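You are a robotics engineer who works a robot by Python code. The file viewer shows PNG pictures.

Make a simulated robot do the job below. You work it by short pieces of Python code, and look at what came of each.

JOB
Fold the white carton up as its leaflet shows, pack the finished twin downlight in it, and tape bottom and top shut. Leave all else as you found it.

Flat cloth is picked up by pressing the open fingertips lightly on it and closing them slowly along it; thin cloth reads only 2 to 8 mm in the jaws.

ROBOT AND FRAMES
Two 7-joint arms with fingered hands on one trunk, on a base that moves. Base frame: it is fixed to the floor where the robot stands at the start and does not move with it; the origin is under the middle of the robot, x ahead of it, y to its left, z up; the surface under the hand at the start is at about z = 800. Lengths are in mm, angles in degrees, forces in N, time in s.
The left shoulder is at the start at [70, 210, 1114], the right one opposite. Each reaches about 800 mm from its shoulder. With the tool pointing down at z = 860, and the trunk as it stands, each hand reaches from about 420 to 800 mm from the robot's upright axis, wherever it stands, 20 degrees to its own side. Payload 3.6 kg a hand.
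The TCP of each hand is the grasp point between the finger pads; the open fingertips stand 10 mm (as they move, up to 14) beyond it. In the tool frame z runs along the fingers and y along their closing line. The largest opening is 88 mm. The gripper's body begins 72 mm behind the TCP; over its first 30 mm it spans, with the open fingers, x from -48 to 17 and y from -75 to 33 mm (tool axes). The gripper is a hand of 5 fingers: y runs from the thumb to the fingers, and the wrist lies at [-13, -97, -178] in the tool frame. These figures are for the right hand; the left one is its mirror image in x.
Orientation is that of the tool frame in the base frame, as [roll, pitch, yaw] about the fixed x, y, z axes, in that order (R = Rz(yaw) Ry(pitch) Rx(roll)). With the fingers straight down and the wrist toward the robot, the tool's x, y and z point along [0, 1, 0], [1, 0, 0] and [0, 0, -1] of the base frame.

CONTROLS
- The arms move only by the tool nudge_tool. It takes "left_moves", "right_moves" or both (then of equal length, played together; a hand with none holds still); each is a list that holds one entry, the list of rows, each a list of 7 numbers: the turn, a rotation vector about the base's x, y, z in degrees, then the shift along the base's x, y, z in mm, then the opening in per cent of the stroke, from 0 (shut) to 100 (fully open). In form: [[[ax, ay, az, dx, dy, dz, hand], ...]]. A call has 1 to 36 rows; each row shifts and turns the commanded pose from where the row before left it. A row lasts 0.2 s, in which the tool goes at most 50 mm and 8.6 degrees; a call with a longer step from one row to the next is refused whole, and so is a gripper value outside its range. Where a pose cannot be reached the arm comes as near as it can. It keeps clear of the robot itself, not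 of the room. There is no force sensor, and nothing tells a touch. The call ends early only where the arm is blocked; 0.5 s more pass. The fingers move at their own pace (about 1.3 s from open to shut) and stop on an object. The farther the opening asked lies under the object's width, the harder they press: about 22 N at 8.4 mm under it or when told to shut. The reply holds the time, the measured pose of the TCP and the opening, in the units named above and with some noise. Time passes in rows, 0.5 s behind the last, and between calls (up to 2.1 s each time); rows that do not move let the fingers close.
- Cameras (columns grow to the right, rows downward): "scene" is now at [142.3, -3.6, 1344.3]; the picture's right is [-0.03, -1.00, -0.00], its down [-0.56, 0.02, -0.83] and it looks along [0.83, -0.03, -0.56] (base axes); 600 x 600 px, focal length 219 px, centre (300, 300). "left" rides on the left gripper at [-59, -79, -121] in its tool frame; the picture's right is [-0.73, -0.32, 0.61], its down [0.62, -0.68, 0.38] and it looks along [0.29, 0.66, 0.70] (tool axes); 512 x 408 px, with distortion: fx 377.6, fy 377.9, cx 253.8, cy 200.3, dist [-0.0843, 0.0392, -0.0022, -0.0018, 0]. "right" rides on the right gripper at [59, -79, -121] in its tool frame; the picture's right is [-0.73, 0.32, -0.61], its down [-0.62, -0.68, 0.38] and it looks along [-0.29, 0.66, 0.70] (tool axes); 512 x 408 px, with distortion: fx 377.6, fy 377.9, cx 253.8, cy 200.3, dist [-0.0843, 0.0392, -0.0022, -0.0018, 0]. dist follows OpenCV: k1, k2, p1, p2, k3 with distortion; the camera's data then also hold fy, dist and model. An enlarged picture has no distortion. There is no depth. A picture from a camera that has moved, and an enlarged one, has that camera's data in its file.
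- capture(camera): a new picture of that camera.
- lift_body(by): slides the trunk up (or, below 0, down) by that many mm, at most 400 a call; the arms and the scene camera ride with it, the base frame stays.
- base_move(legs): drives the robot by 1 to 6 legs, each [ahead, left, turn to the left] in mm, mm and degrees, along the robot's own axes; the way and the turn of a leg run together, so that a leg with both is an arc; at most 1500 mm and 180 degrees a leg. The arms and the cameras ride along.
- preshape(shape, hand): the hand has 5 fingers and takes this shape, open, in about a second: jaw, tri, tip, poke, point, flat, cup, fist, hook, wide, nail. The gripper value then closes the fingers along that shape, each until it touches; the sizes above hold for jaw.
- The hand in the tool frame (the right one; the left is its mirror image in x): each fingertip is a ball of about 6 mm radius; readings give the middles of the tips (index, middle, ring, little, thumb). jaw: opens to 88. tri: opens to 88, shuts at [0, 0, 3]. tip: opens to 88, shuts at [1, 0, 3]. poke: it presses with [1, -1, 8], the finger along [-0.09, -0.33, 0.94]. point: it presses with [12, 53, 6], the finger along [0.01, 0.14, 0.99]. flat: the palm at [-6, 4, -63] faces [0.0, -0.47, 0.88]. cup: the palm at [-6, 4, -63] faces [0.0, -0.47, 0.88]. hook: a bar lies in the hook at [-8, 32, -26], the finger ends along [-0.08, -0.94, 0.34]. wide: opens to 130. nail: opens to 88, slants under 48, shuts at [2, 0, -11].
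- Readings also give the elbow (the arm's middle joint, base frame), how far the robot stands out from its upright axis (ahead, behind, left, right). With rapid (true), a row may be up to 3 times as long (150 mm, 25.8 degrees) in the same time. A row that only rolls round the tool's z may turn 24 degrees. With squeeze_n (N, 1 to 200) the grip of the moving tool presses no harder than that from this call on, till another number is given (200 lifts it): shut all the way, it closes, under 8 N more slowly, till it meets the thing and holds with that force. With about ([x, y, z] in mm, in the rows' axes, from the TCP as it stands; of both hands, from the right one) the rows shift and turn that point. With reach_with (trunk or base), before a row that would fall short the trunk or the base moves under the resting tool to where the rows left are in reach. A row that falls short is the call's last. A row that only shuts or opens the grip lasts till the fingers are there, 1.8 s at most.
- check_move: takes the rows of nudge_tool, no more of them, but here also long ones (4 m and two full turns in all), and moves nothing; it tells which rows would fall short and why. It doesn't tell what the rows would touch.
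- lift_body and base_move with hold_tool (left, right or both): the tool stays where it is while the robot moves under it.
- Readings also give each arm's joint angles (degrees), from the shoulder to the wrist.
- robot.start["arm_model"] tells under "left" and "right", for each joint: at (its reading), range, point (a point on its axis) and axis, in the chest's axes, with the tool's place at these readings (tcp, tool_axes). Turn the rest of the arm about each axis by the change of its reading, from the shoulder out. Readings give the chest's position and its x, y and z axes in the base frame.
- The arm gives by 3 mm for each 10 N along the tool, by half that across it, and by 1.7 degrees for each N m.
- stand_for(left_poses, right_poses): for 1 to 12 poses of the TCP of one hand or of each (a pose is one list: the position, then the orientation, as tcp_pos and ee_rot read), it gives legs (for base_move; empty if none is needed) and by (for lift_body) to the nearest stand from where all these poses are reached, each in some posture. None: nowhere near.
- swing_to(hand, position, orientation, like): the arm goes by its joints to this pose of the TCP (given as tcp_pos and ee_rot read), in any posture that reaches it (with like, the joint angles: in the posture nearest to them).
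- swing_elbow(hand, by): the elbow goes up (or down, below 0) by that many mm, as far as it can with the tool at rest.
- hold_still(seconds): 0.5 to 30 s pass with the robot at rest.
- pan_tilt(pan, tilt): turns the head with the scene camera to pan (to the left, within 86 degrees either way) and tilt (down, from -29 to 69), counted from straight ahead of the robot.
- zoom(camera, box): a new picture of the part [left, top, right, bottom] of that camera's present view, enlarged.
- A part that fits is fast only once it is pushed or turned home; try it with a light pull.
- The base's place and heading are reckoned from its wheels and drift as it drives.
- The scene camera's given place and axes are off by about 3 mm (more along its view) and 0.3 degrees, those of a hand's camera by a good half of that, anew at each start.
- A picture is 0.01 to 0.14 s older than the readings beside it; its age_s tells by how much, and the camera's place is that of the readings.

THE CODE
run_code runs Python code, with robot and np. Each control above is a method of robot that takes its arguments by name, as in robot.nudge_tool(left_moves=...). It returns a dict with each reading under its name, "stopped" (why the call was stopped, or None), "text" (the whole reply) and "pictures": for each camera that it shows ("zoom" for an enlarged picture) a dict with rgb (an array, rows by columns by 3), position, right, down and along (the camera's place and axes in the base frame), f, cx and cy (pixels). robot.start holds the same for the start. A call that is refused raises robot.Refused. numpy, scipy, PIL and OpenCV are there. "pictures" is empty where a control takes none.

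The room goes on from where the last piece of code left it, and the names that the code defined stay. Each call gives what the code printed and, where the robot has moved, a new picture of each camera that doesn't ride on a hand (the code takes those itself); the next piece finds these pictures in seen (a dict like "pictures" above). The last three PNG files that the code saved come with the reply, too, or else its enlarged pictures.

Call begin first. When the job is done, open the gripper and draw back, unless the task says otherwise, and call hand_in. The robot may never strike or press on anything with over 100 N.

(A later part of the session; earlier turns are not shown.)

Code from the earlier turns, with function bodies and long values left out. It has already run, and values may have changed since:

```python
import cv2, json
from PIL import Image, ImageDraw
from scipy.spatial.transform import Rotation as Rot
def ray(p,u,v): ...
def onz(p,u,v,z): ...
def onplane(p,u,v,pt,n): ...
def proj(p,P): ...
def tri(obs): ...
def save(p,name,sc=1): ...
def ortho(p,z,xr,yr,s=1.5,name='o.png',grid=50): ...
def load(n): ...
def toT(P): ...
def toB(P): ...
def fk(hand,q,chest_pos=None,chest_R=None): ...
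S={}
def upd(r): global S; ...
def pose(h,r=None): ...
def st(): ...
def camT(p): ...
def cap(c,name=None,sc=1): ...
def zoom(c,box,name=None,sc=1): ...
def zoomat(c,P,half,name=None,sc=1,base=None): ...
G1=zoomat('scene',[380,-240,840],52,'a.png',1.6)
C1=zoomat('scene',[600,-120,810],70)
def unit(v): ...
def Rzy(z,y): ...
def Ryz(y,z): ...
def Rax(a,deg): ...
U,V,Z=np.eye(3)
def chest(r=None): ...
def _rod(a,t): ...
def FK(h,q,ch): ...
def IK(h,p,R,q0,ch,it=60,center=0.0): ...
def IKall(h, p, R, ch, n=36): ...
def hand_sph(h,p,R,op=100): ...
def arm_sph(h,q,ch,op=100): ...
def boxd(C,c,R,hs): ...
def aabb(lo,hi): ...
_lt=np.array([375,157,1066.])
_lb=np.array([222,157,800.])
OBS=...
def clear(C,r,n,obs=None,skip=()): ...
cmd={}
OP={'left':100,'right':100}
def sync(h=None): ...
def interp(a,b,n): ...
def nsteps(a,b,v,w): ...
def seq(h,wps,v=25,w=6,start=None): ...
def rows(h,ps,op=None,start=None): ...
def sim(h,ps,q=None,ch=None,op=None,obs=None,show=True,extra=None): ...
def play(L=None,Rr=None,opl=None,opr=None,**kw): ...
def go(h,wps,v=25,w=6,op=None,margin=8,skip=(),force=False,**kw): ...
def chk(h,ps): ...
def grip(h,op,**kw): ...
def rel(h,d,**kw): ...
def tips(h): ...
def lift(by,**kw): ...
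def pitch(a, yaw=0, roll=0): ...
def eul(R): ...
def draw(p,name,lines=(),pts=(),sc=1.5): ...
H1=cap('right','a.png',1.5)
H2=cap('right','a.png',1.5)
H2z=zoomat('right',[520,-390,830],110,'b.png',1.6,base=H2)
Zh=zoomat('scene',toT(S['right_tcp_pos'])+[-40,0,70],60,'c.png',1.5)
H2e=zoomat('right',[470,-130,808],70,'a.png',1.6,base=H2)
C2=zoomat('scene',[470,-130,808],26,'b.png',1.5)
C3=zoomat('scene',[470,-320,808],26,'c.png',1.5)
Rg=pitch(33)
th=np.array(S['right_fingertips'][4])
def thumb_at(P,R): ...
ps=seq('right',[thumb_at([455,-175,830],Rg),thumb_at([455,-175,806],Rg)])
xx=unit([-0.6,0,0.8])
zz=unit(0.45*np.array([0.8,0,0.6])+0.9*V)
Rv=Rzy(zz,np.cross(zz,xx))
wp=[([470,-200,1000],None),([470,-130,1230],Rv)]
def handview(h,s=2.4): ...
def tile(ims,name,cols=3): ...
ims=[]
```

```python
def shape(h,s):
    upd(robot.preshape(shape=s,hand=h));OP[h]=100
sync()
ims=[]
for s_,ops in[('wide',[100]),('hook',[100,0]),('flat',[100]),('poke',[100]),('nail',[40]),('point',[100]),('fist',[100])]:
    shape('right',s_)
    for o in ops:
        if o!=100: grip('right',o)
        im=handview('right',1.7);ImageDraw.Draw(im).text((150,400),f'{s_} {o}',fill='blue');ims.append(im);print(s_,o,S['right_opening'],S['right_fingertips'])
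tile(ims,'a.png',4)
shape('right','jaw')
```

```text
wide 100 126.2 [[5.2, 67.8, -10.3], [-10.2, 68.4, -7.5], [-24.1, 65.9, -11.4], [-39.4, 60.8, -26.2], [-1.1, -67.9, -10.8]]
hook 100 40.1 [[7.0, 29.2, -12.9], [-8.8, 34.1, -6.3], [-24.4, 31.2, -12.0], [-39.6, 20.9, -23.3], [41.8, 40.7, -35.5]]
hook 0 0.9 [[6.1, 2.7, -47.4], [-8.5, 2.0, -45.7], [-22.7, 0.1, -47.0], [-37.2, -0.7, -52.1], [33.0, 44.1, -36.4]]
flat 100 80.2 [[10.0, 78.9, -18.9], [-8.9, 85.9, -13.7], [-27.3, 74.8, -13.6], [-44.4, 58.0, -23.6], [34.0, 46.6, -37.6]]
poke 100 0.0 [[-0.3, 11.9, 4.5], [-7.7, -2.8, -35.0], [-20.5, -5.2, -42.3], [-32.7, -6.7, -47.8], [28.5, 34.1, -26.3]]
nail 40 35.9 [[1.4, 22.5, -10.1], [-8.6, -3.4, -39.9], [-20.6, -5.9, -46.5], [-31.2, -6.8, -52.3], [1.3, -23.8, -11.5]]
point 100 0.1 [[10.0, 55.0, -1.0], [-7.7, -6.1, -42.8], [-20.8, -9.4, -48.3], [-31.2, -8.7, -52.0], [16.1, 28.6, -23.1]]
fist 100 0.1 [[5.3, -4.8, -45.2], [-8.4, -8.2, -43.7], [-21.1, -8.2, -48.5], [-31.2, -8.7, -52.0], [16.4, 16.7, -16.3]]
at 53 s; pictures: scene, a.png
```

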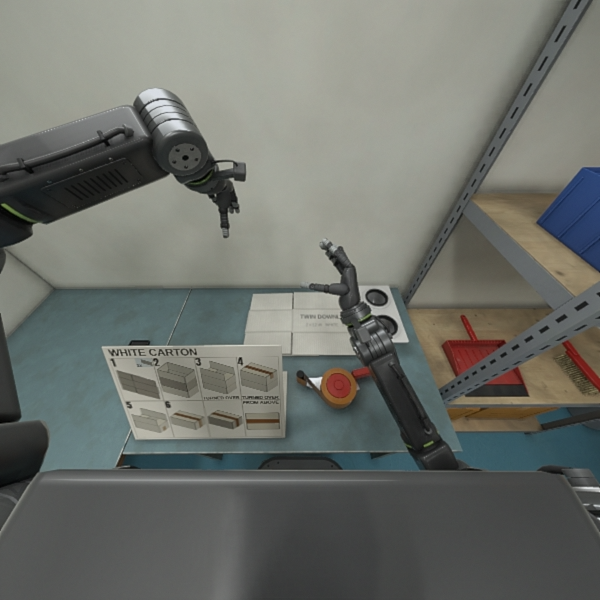

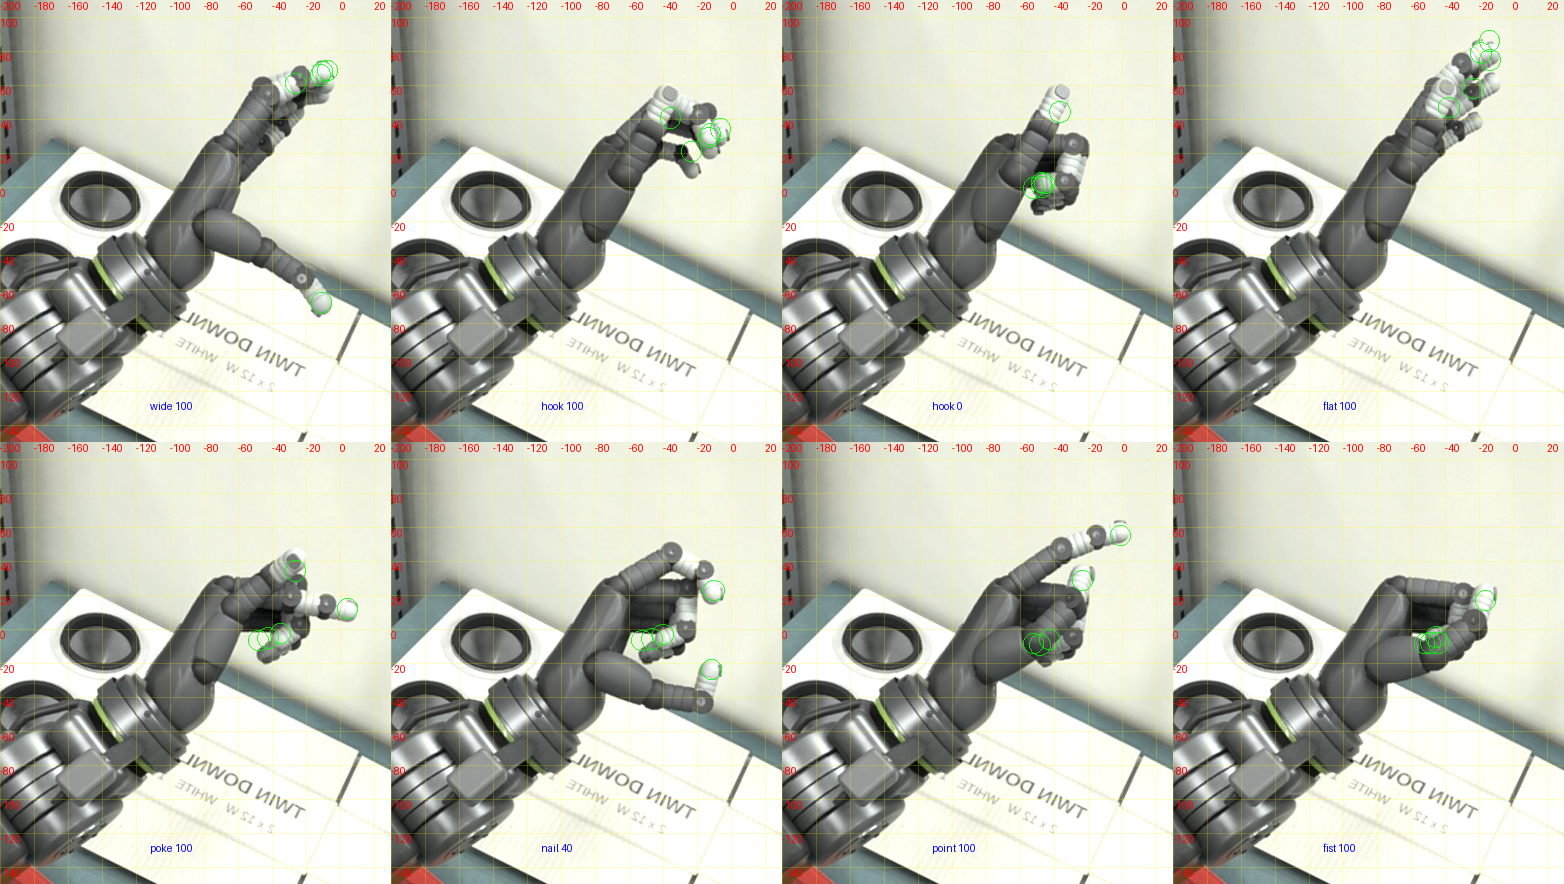

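```python
lib2=r'''
def hand_sph(h,p,R,op=100):
    f=lambda a,b,c: np.interp(op,[0,35,100],[a,b,c])
    ty=f(5,22,50);py=f(20,37,46);pz=f(-28,-29,-33)
    s=[[5,ty,2,7],[-9,ty,3,7],[-23,ty,0,7],[-36,ty,-13,7],[0,-f(6,22,50),1,7],[2,py,pz,10],[-12,py+3,pz,10],[-30,py,pz-8,10],[3,(py+22)/2,-50,11],[-30,(py+18)/2,-55,11],[3,20,-71,13],[-35,14,-75,13],
       [0,-f(9,30,47),-17,8],[0,-f(22,35,38),-44,10],[3,-f(20,26,28),-64,14],[0,0,-78,18],[-30,0,-80,18],[-2,-22,-90,21],[-27,-22,-90,21],[-13,-42,-99,28],[-13,-58,-122,35],[-13,-97,-178,55],[64,-84,-130,25]]
    n=['i','m','r','l','th','pip1','pip2','pip3','pp1','pp2','k1','k2','thIP','thMCP','th3','palm1','palm2','palm3','palm4','heel','flange','wrist','cam']
    s=np.array(s,float)
    if h=='left': s[:,0]*=-1
    return p+s[:,:3]@R.T,s[:,3],n
def avg(h,n=4):
    ps=[];rv=[];R0=pose(h)[1]
    for i in range(n):
        upd(robot.hold_still(seconds=0.5));p,R=pose(h);ps.append(p);rv.append(Rot.from_matrix(R@R0.T).as_rotvec())
    return np.mean(ps,0),Rot.from_rotvec(np.mean(rv,0)).as_matrix()@R0
def resync(h,n=3): cmd[h]=avg(h,n)
'''
exec(lib2);open('lib2.py','w').write(lib2)
OBS['roll']=aabb([305,-255,800],[400,-175,857]);OBS['roll2']=(np.array([352,-215,828.]),Rax(Z,45),np.array([50,50,29.]));OBS['roller']=aabb([355,-125,800],[398,-88,856]);OBS['tape']=aabb([300,-180,800],[385,-120,855])
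Rg=pitch(24)
grip('right',35)
wp=[([470,-180,1000],Rg),thumb_at([455,-150,870],Rg)]
sim('right',seq('right',wp));go('right',wp);resync('right');st()
ps=seq('right',[thumb_at([455,-150,830],Rg),thumb_at([455,-150,806],Rg)]);sim('right',ps)
cap('right','a.png',1.5);
```

```text
right 22 rows; unreachable [] 0 | clear {'table': (64, 'th', 21), 'leaflet': (10, 'cam', 20), 'brace': (27, 'cam', 21), 'roll': (46, 'thIP', 21), 'roller': (49, 'thIP', 21), 'roll2': (56, 'thIP', 21), 'tape': (54, 'thIP', 21)} | q [9, 20, -53, 102, -36, -59, 69]
left T [ 567.4   53.7 1268.2] y [1.0, -0.0, -0.0] z [-0.0, 0.0, -1.0] open 87.4 jaw q [108, 43, -89, 102, 74, -81, 60] elb [ 300.   298.3 1393. ]
right T [ 472.8 -150.3  879.9] y [0.91, 0.0, 0.41] z [0.41, -0.0, -0.91] open 31.1 jaw q [7, 19, -51, 102, -37, -58, 68] elb [ 119.4 -388.6 1021.4]
base T [ -2.5 -97.4] -0.3 chest z 1314.5 t 60.7
right 3 rows; unreachable [] 0 | clear {'table': (0, 'th', 2), 'leaflet': (16, 'cam', 0), 'leafback': (52, 'cam', 2), 'brace': (26, 'cam', 0), 'roll': (7, 'heel', 2), 'roller': (21, 'cam', 2), 'roll2': (9, 'heel', 2), 'tape': (9, 'heel', 2)} | q [7, 16, -52, 88, -45, -49, 78]
at 61 s; pictures: scene, a.png
```

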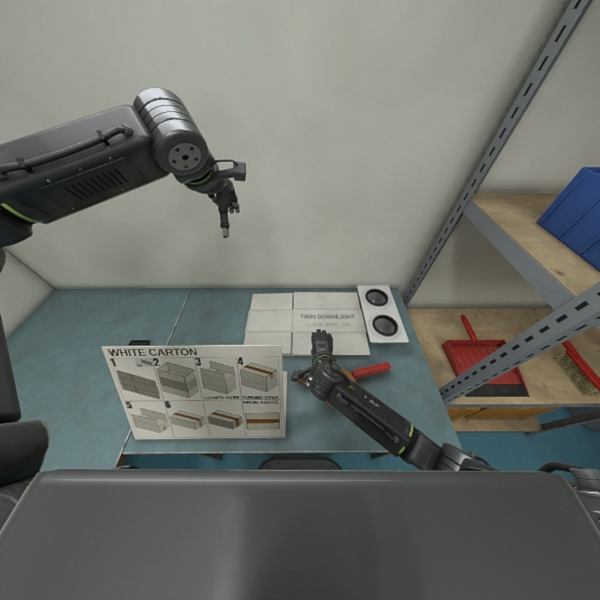

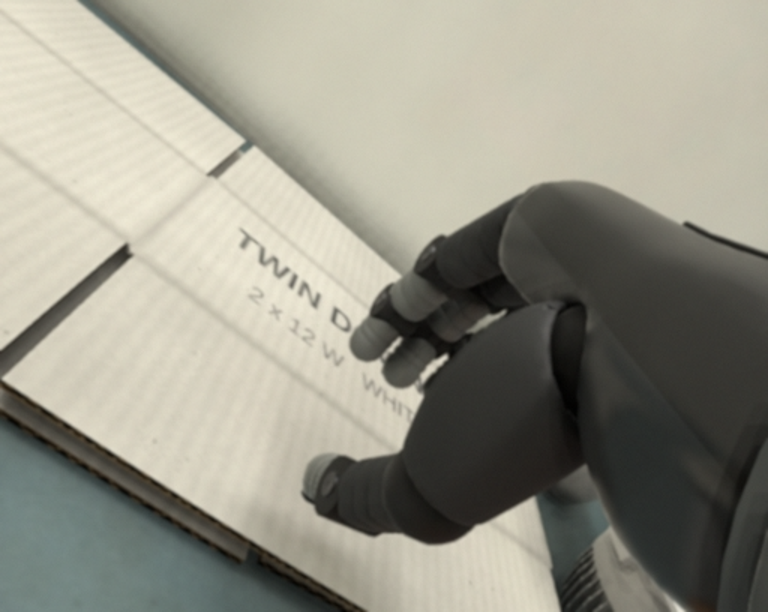

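```python
go('right',[thumb_at([459,-150,830],Rg)],v=15,margin=4)
go('right',[thumb_at([459,-150,809],Rg)],v=6,margin=2,skip=('table',));print(tips('right'))
H=cap('right','a.png',1.5);Hz=zoomat('right',[468,-145,810],60,'b.png',1.5,base=H)
draw(Hz,'b.png',lines=[[[471,-75,814],[472,-200,812]],[[472,-75,801],[472,-166,801]]],pts=[tips('right')[4]])
```

```text
[[ 500.5 -145.8  824. ]
 [ 500.  -159.2  825.3]
 [ 499.8 -173.3  828.7]
 [ 498.1 -186.6  838. ]
 [ 460.8 -150.6  808.5]]
at 63 s; pictures: scene, a.png, b.png
```

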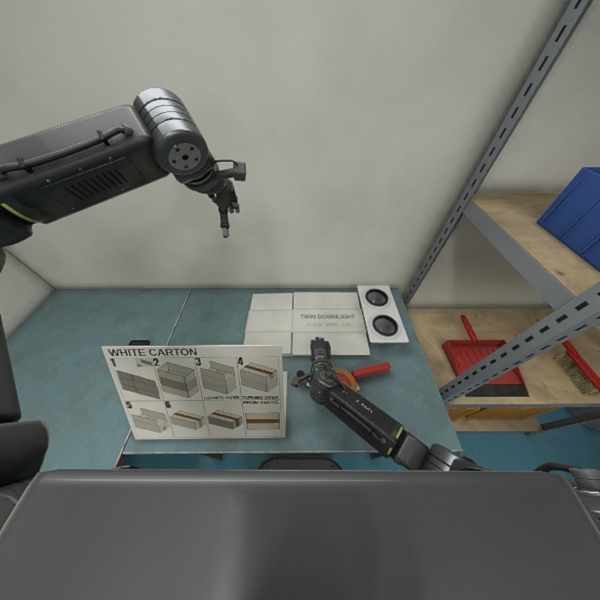

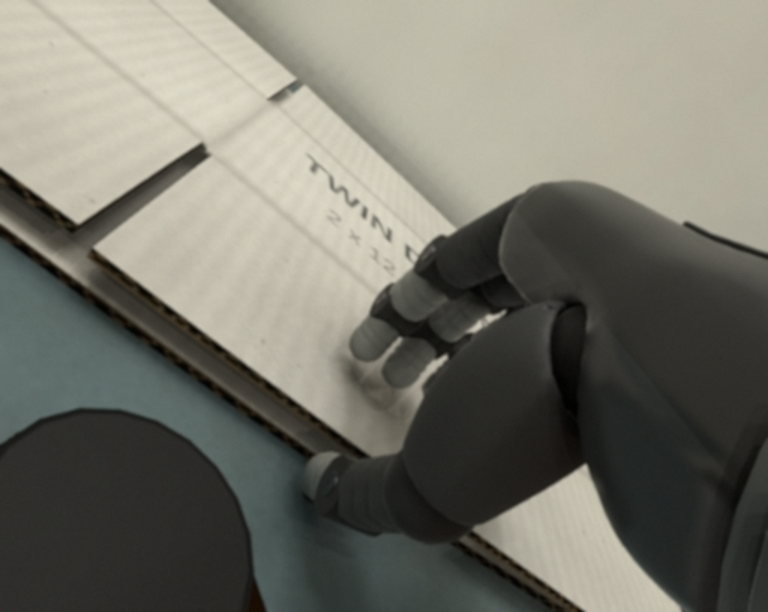

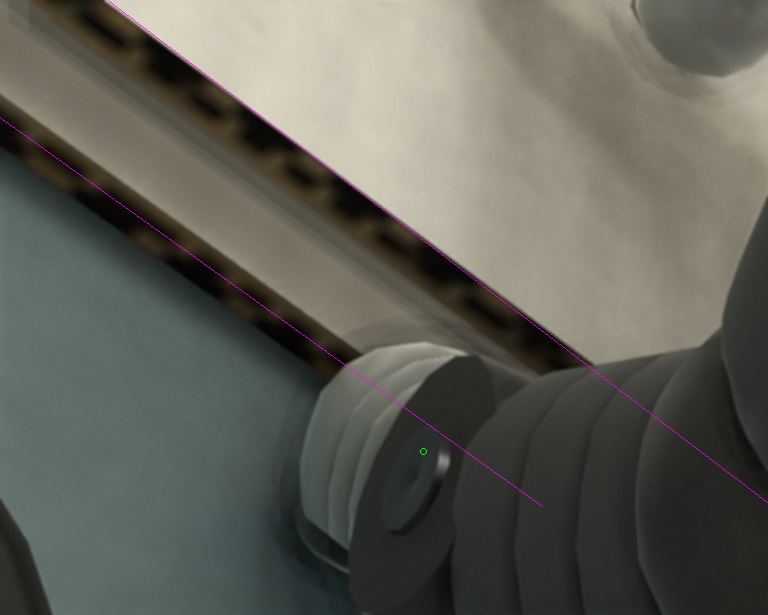

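```python
th=np.array(S['right_fingertips'][4])
path=[(462,806.5),(465,806.3),(468,806.5),(469.5,808.5),(471,812),(473,817),(475.5,823),(479,830)]
ps=[thumb_at([u,-150,z],Rg) for u,z in path]
play(None,ps);print(tips('right')[4])
H=cap('right','a.png',1.5);zoomat('scene',[580,-150,810],70,'b.png',1.3);
```

```text
[ 479.5 -150.1  828.1]
at 65 s; pictures: scene, a.png, b.png
```

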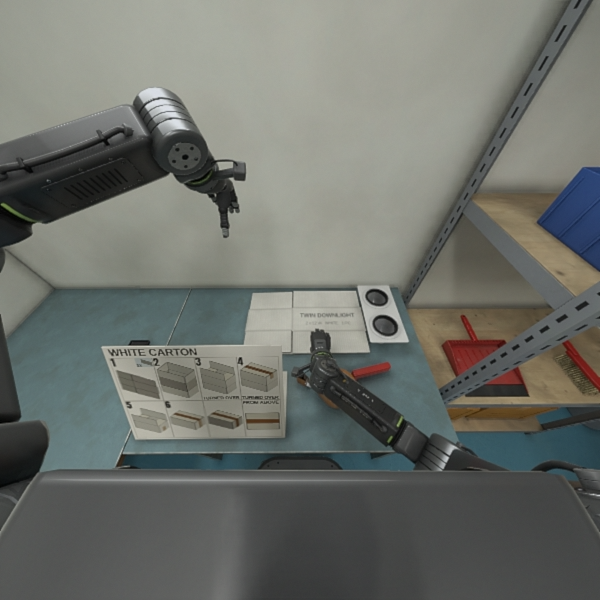

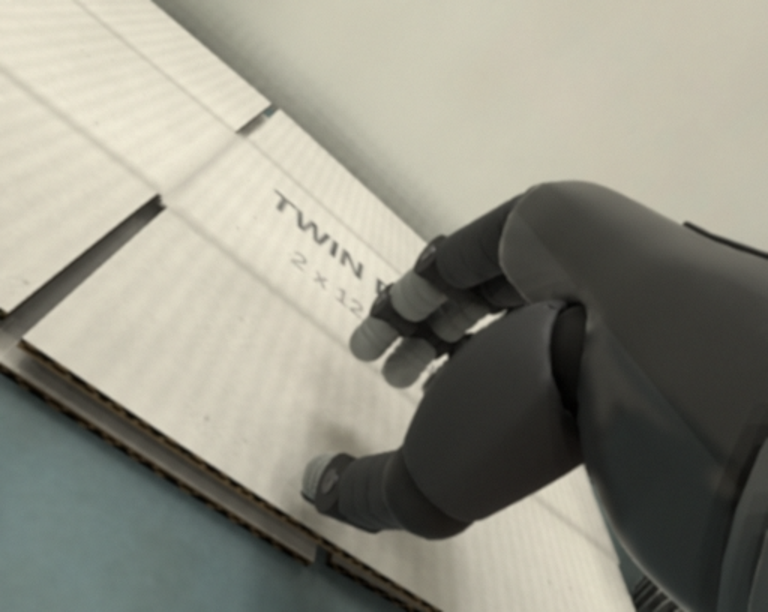

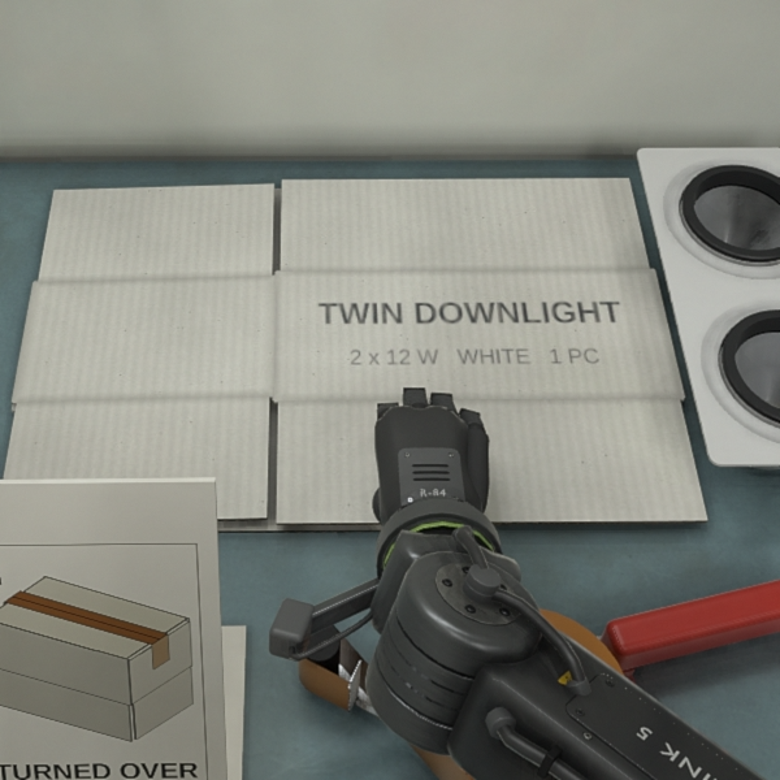

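```python
go('right',[thumb_at([462,-135,826],Rg),thumb_at([462,-135,806.3],Rg)],v=8,margin=1,skip=('table',))
go('right',[thumb_at([495,-135,806.3],Rg)],v=4,margin=1,skip=('table',))
def dev(h,n=2):
    p,R=avg(h,n);return p-cmd[h][0],np.degrees(Rot.from_matrix(R@cmd[h][1].T).as_rotvec())
print(dev('right'),S['right_fingertips'][4])
H=cap('right','a.png',1.5);C=zoomat('scene',[650,-130,810],70,'b.png',1.3)
ortho(C,808,(460,820),(-380,130),s=2,name='c.png',grid=20)
```

```text
off right [-1.6  1.3  2.2] [-0.   0.4  0.1]
(array([-0.5,  1.1,  1.7]), array([ 0. ,  0.2, -0. ])) [0.5, -21.8, 3.1]
at 70 s; pictures: scene, a.png, b.png, c.png
```

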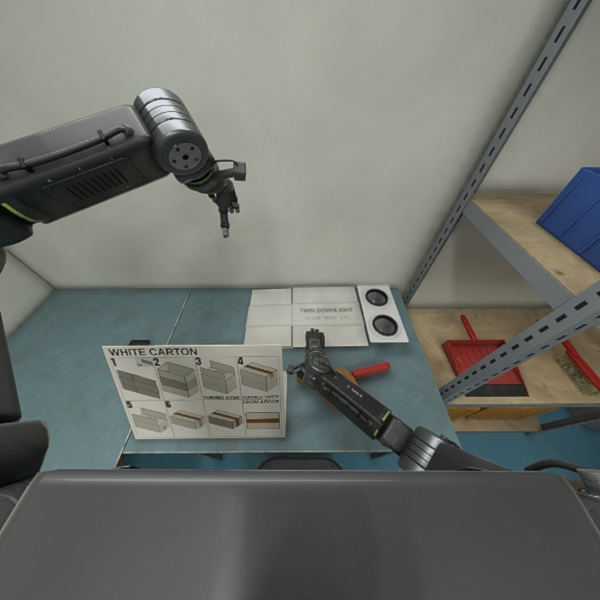

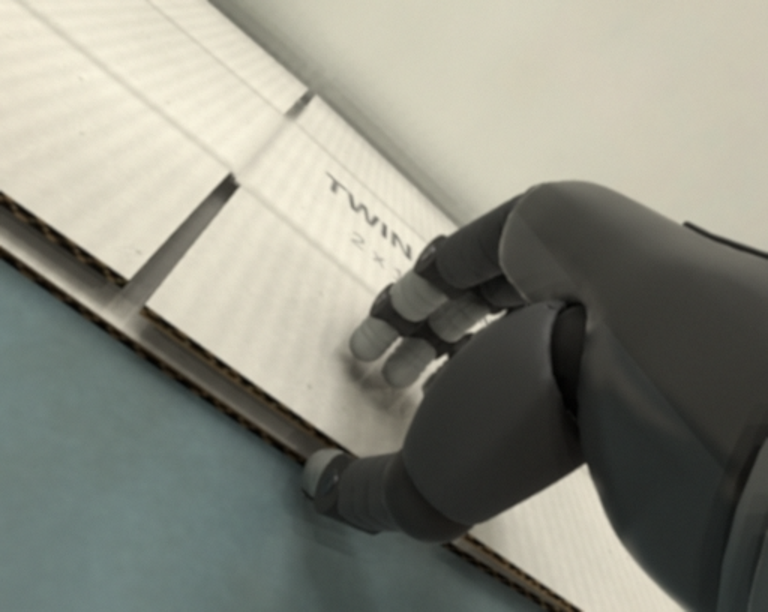

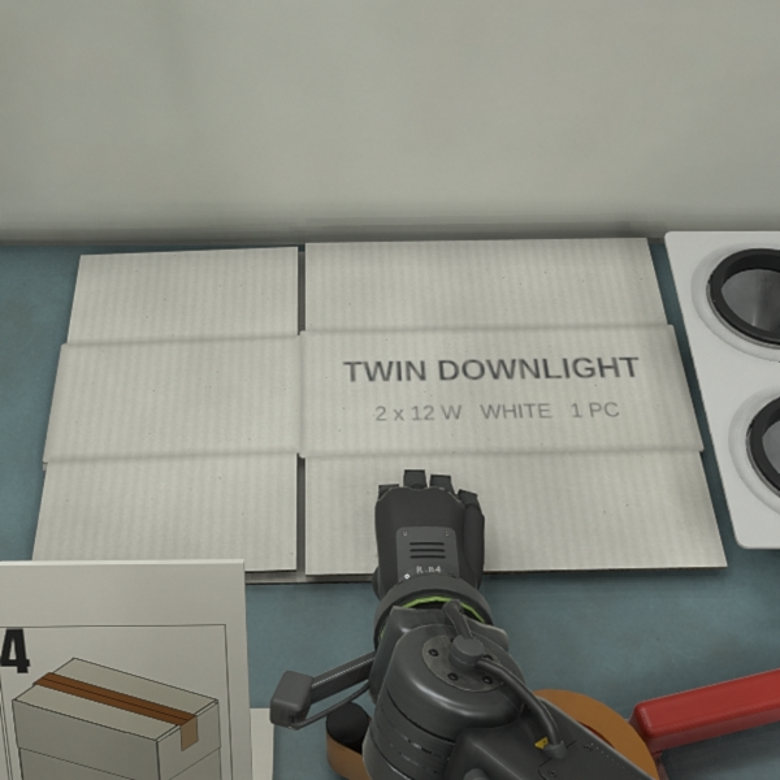

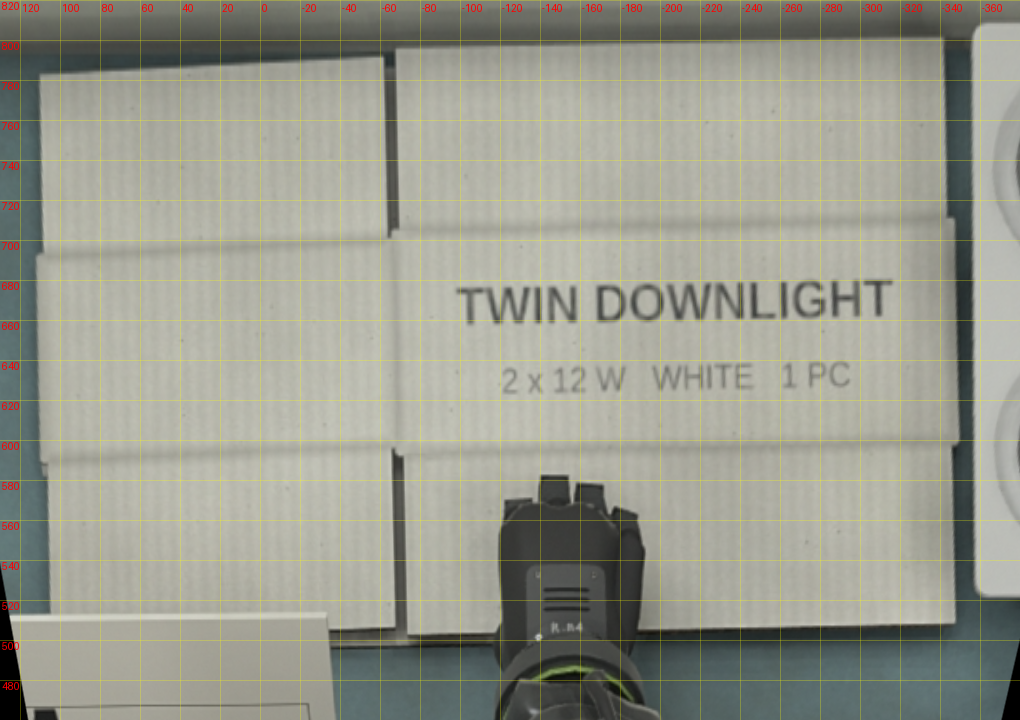

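```python
for i in range(6):
    rel('right',[2,0,0],skip=('table',))
    d=dev('right');print(cmd['right'][0],d,S['right_fingertips'][4],S['right_opening'],tips('right')[4])
    if d[0][0]<-2.2: break
H=cap('right','a.png',1.5);Hz=zoomat('right',tips('right')[4]+[6,8,0],60,'b.png',1.5,base=H);C=zoomat('scene',[650,-130,810],70)
ortho(C,808,(460,820),(-380,130),s=2,name='c.png',grid=20)
```

```text
off right [-0.3  2.   2.3] [ 0.   0.2 -0. ]
[ 516.  -134.8  816.8] (array([-0.6,  2. ,  3. ]), array([-0. ,  0.3,  0.1])) [-0.1, -23.6, 2.7] 28.2 [ 494.2 -133.1  808.3]
[ 518.  -134.8  816.8] (array([0.8, 0.1, 1.9]), array([-0. ,  0.2,  0.1])) [-0.2, -21.8, 2.1] 30.7 [ 499.7 -134.9  808. ]
[ 520.  -134.8  816.8] (array([-0.8,  0.7,  1.4]), array([-0. ,  0.2,  0.1])) [-0.4, -22.5, 2.2] 30.0 [ 499.5 -134.5  807.1]
 off right [-0.7  0.9  2.3] [-0.   0.2  0.1]
[ 522.  -134.8  816.8] (array([-0.6,  1.1,  2.3]), array([-0. ,  0.2,  0.1])) [-0.2, -21.8, 3.0] 29.8 [ 502.6 -133.8  807.7]
 off right [-1.4  1.5  3.1] [-0.   0.2  0.1]
[ 524.  -134.8  816.8] (array([-0.7,  1.6,  2.3]), array([-0. ,  0.2,  0.1])) [-0.1, -21.9, 1.6] 30.0 [ 503.9 -133.3  808.8]
[ 526.  -134.8  816.8] (array([-0.1,  1. ,  1.6]), array([-0. ,  0.2,  0.1])) [0.6, -22.2, 3.6] 29.2 [ 506.9 -133.2  806.2]
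at 80 s; pictures: scene, a.png, b.png, c.png
```

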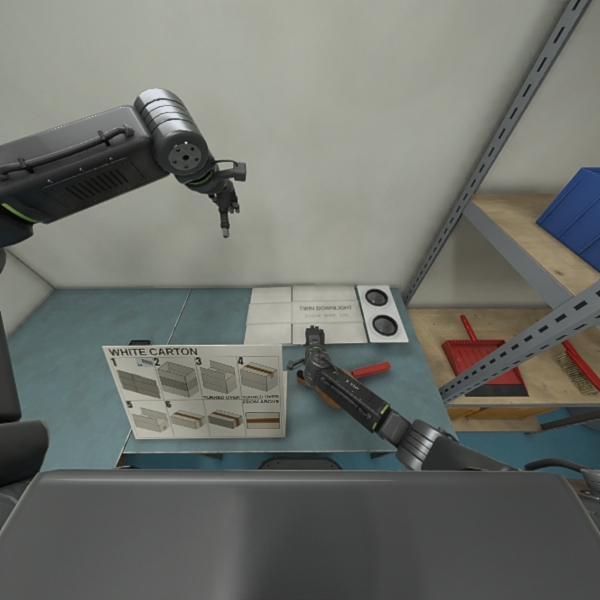

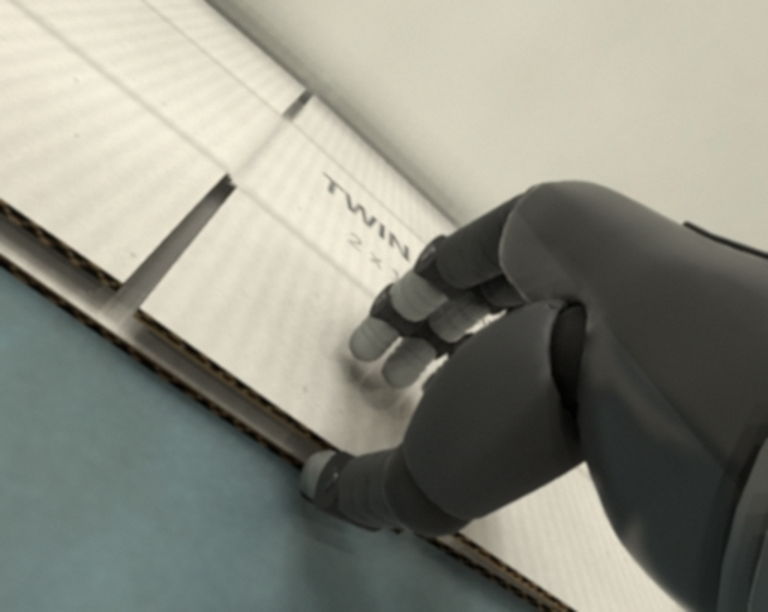

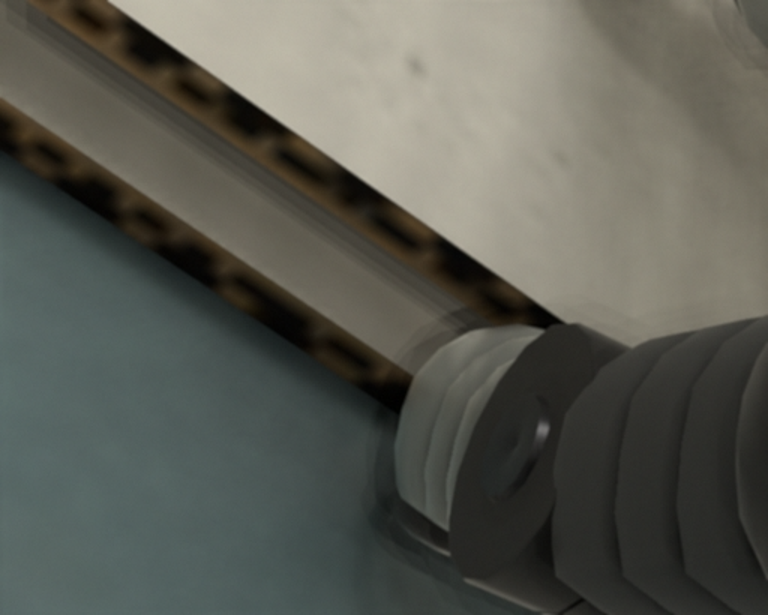

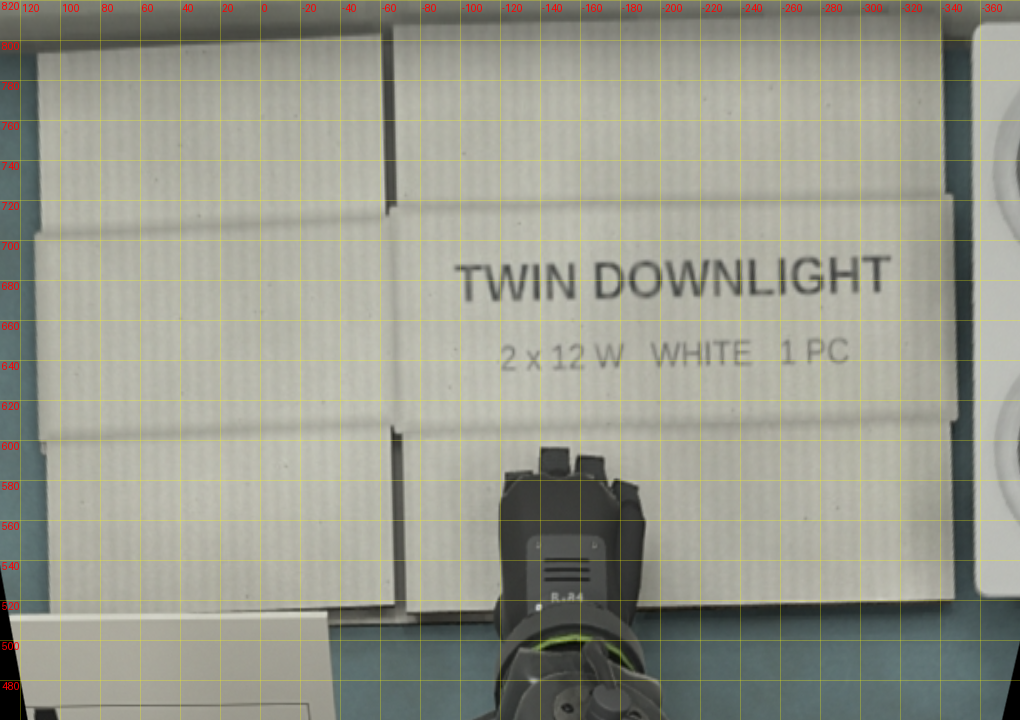

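```python
rel('right',[0,0,1],skip=('table',))
for i in range(7):
    rel('right',[2,0,0],skip=('table',))
    d=dev('right');print(cmd['right'][0],d,S['right_fingertips'][4],S['right_opening'],tips('right')[4])
    if d[0][0]<-2.0 or S['right_opening']>32.5: break
H=cap('right','a.png',1.5);Hz=zoomat('right',tips('right')[4]+[6,8,0],60,'b.png',1.5,base=H);C=zoomat('scene',[650,-130,810],70)
ortho(C,808,(480,840),(-380,130),s=2,name='c.png',grid=20)
```

```text
[ 528.  -134.8  817.8] (array([0.4, 1. , 1.9]), array([-0. ,  0.1,  0.1])) [0.9, -22.1, 3.0] 30.0 [ 509.7 -133.   808.4]
[ 530.  -134.8  817.8] (array([0.6, 1.1, 2.3]), array([-0. ,  0.1,  0.1])) [-0.2, -22.2, 2.5] 28.8 [ 511.1 -133.8  808.8]
[ 532.  -134.8  817.8] (array([-0.4,  1.7,  1.2]), array([0. , 0.2, 0.1])) [0.1, -22.4, 3.1] 29.4 [ 512.4 -133.   807.9]
[ 534.  -134.8  817.8] (array([-1.3,  0.4,  0.1]), array([0. , 0.3, 0.1])) [0.1, -22.2, 2.9] 30.5 [ 513.4 -134.2  806.4]
 off right [-2.7  0.6  1.2] [0.1 0.4 0.1]
[ 536.  -134.8  817.8] (array([-2.9,  0.5,  0.9]), array([0.2, 0.4, 0.2])) [-0.3, -22.7, 2.2] 30.8 [ 513.  -134.7  807.5]
at 89 s; pictures: scene, a.png, b.png, c.png
```

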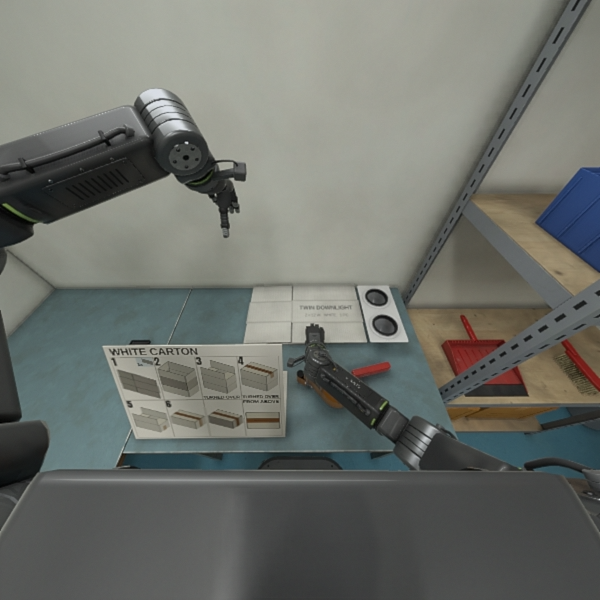

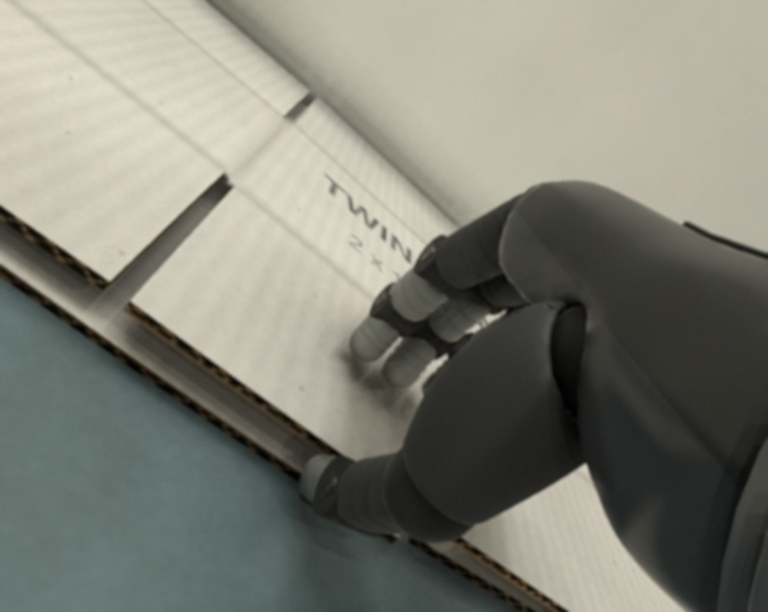

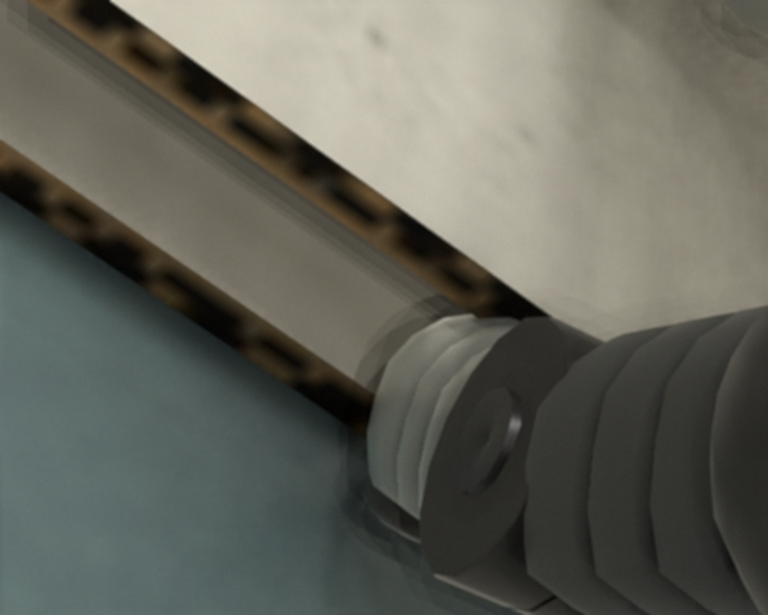

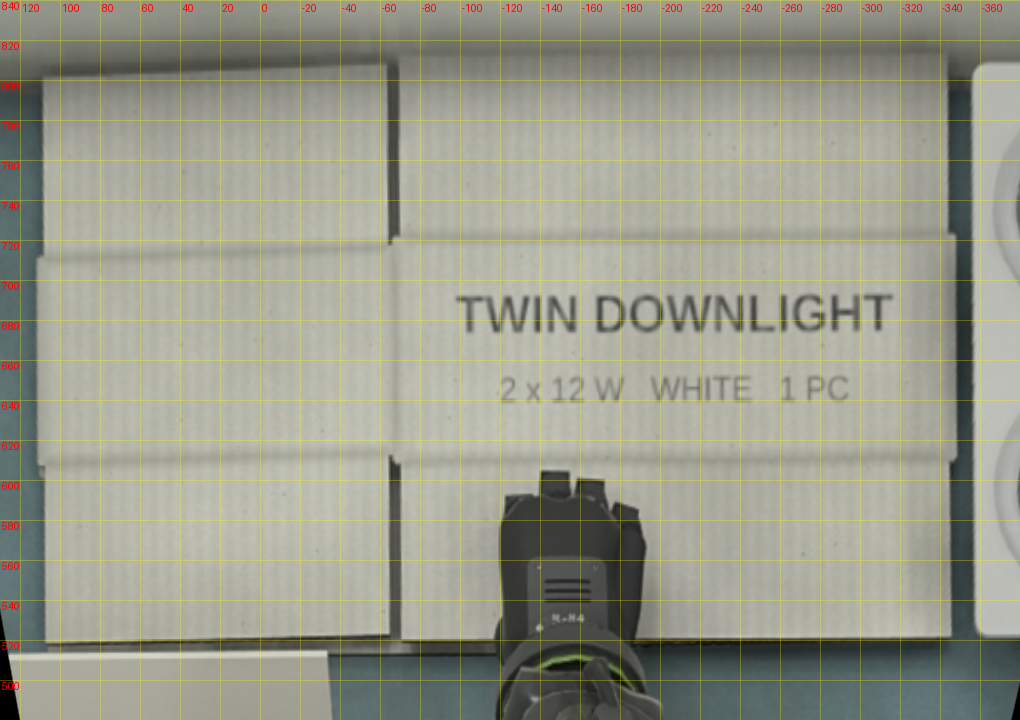

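```python
OBS['wall']=aabb([809,-2000,0],[900,2000,2500])
p0=cmd['right'][0].copy()
ps=[(p0+np.array([du,0,dz]),Rg) for du,dz in[(-1,2),(-1,4),(-0.5,7),(0.5,11),(2.5,16),(5.5,22),(10,28)]]
play(None,ps);print(tips('right')[4],dev('right'))
H=cap('right','a.png',1.5);C=zoomat('scene',[650,-130,810],70,'b.png',1.3)
```

```text
off right [-4.  -0.2 -1.6] [0.1 0.5 0. ]
[ 515.9 -135.2  829.3] (array([-4.8,  0.8, -1.4]), array([0.1, 0.6, 0. ]))
at 92 s; pictures: scene, a.png, b.png
```

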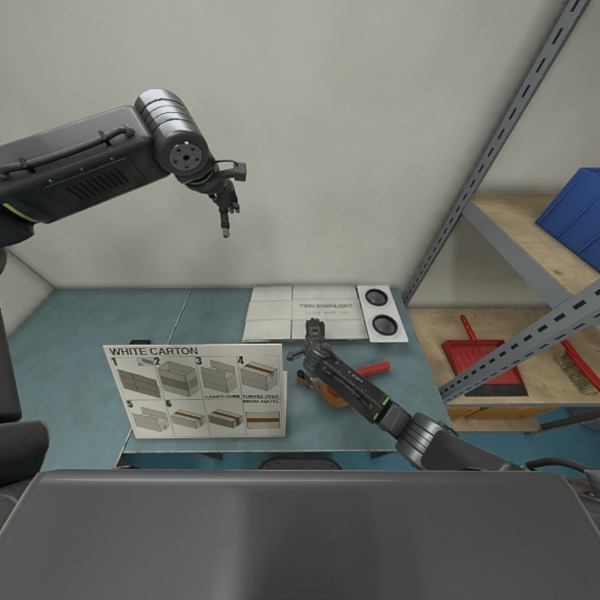

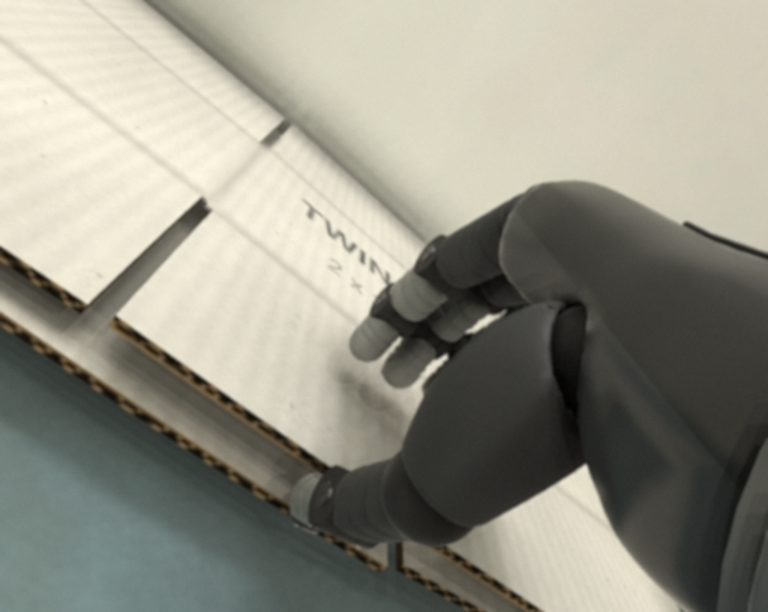

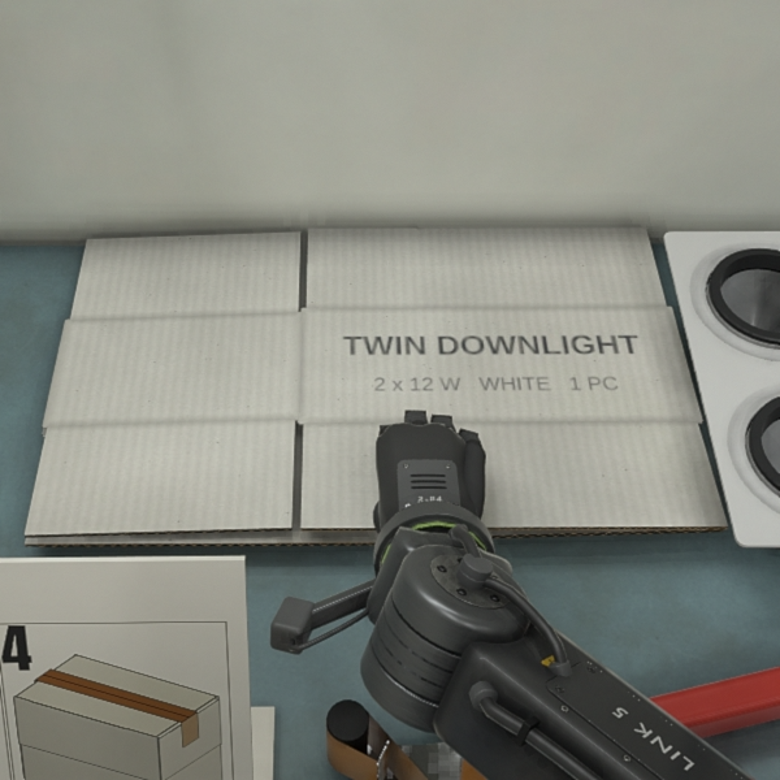

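```python
ps=[(p0+np.array([du,0,dz]),Rg) for du,dz in[(4,26),(1,21),(-1,15),(-2,9),(-3,4),(-4,1.5),(-8,1.5),(-14,2),(-16,10)]]
play(None,ps);print(tips('right')[4],dev('right'))
H=cap('right','a.png',1.5);C=zoomat('scene',[650,-130,810],70,'b.png',1.3)
lift(-60,hold_tool='right');st()
ch=chest()
for yaw in(0,-30,-50):
  for a in(0,15):
    sol=IKall('left',np.array([650,-30,820.]),pitch(a,yaw),ch,72)
    best=[]
    for q,m,e in sol:
        c=clear(*arm_sph('left',q,ch,0),skip=('table',));best.append((min(v[0] for v in c.values()),round(m),np.round(q).astype(int).tolist(),np.round(e)))
    print(yaw,a,len(sol),sorted(best,key=lambda b:-min(b[0],b[1]*3))[:1])
```

```text
[ 510.4 -134.4  819.5] (array([ 1.2,  0.4, -1.4]), array([ 0. , -0. ,  0.1]))
left T [ 567.9   54.8 1209.2] y [1.0, -0.0, -0.0] z [-0.0, 0.0, -1.0] open 87.4 jaw q [108, 43, -89, 102, 73, -81, 60] elb [ 301.7  300.7 1330.1]
right T [ 521.4 -133.4  827.4] y [0.91, 0.0, 0.41] z [0.41, 0.0, -0.91] open 31.9 jaw q [14, 14, -50, 94, -33, -57, 66] elb [ 161.8 -362.2  968.8]
base T [ -2.5 -97.4] -0.3 chest z 1256.3 t 97.3
0 0 56 [(25, 8, [81, 3, -139, 52, -117, 29, -93], array([ 370.,  110., 1187.]))]
0 15 48 [(4, 3, [81, 3, -144, 62, -156, 38, -52], array([ 370.,  114., 1187.]))]
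-30 0 59 [(26, 10, [79, 7, -137, 47, 110, -12, 11], array([ 367.,  133., 1179.]))]
-30 15 63 [(10, 3, [81, 10, -144, 58, 147, 14, -22], array([ 367.,  152., 1183.]))]
-50 0 106 [(13, 5, [76, 4, -142, 32, -4, 26, 114], array([ 363.,  115., 1161.]))]
-50 15 99 [(6, 2, [77, 9, -145, 42, 52, 22, 60], array([ 361.,  146., 1163.]))]
at 97 s; pictures: scene, a.png, b.png
```

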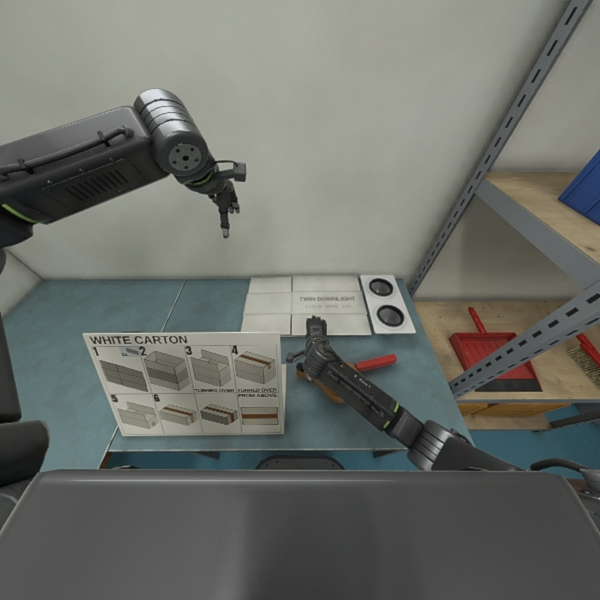

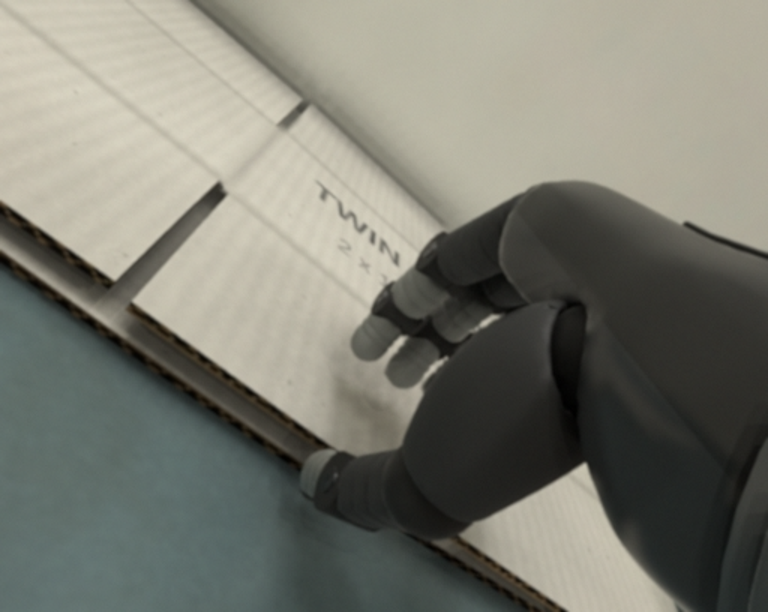

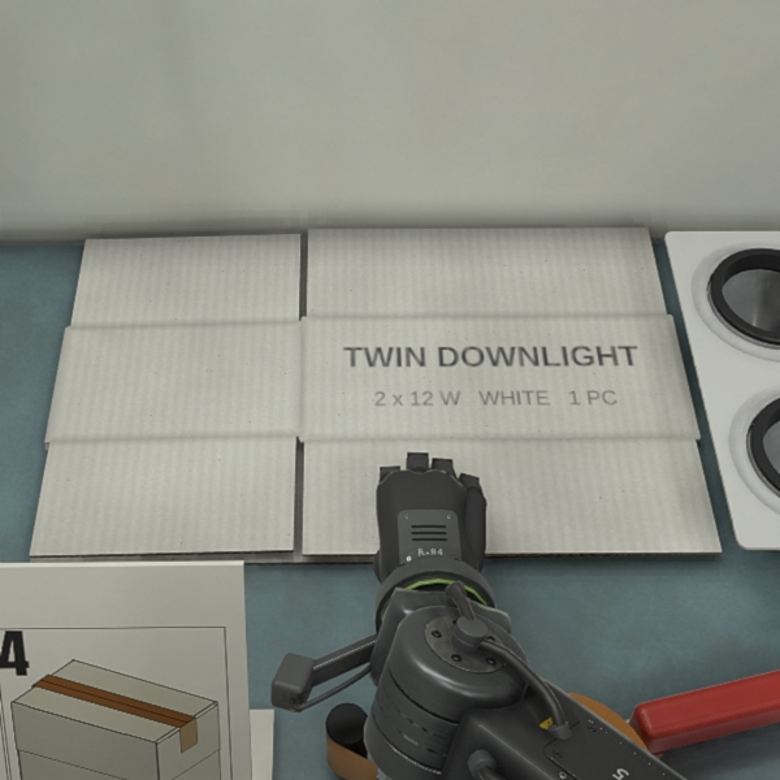

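```python
print(dev('right'),S['right_fingertips'],tips('right')[4])
H=cap('right','a.png',1.5);Hz=zoomat('right',tips('right')[4]+[6,8,0],60,'b.png',1.5,base=H)
C=zoomat('scene',[650,-130,810],75);ortho(C,808,(480,840),(-380,130),s=2,name='c.png',grid=20)
```

```text
(array([-0.1,  0.1, -0.4]), array([0., 0., 0.])) [[5.4, 21.7, 3.1], [-10.4, 20.7, 2.9], [-23.1, 22.2, -0.6], [-36.4, 24.4, -9.8], [0.3, -22.0, 1.5]] [ 501.9 -133.1  816.7]
at 98 s; pictures: scene, a.png, b.png, c.png
```

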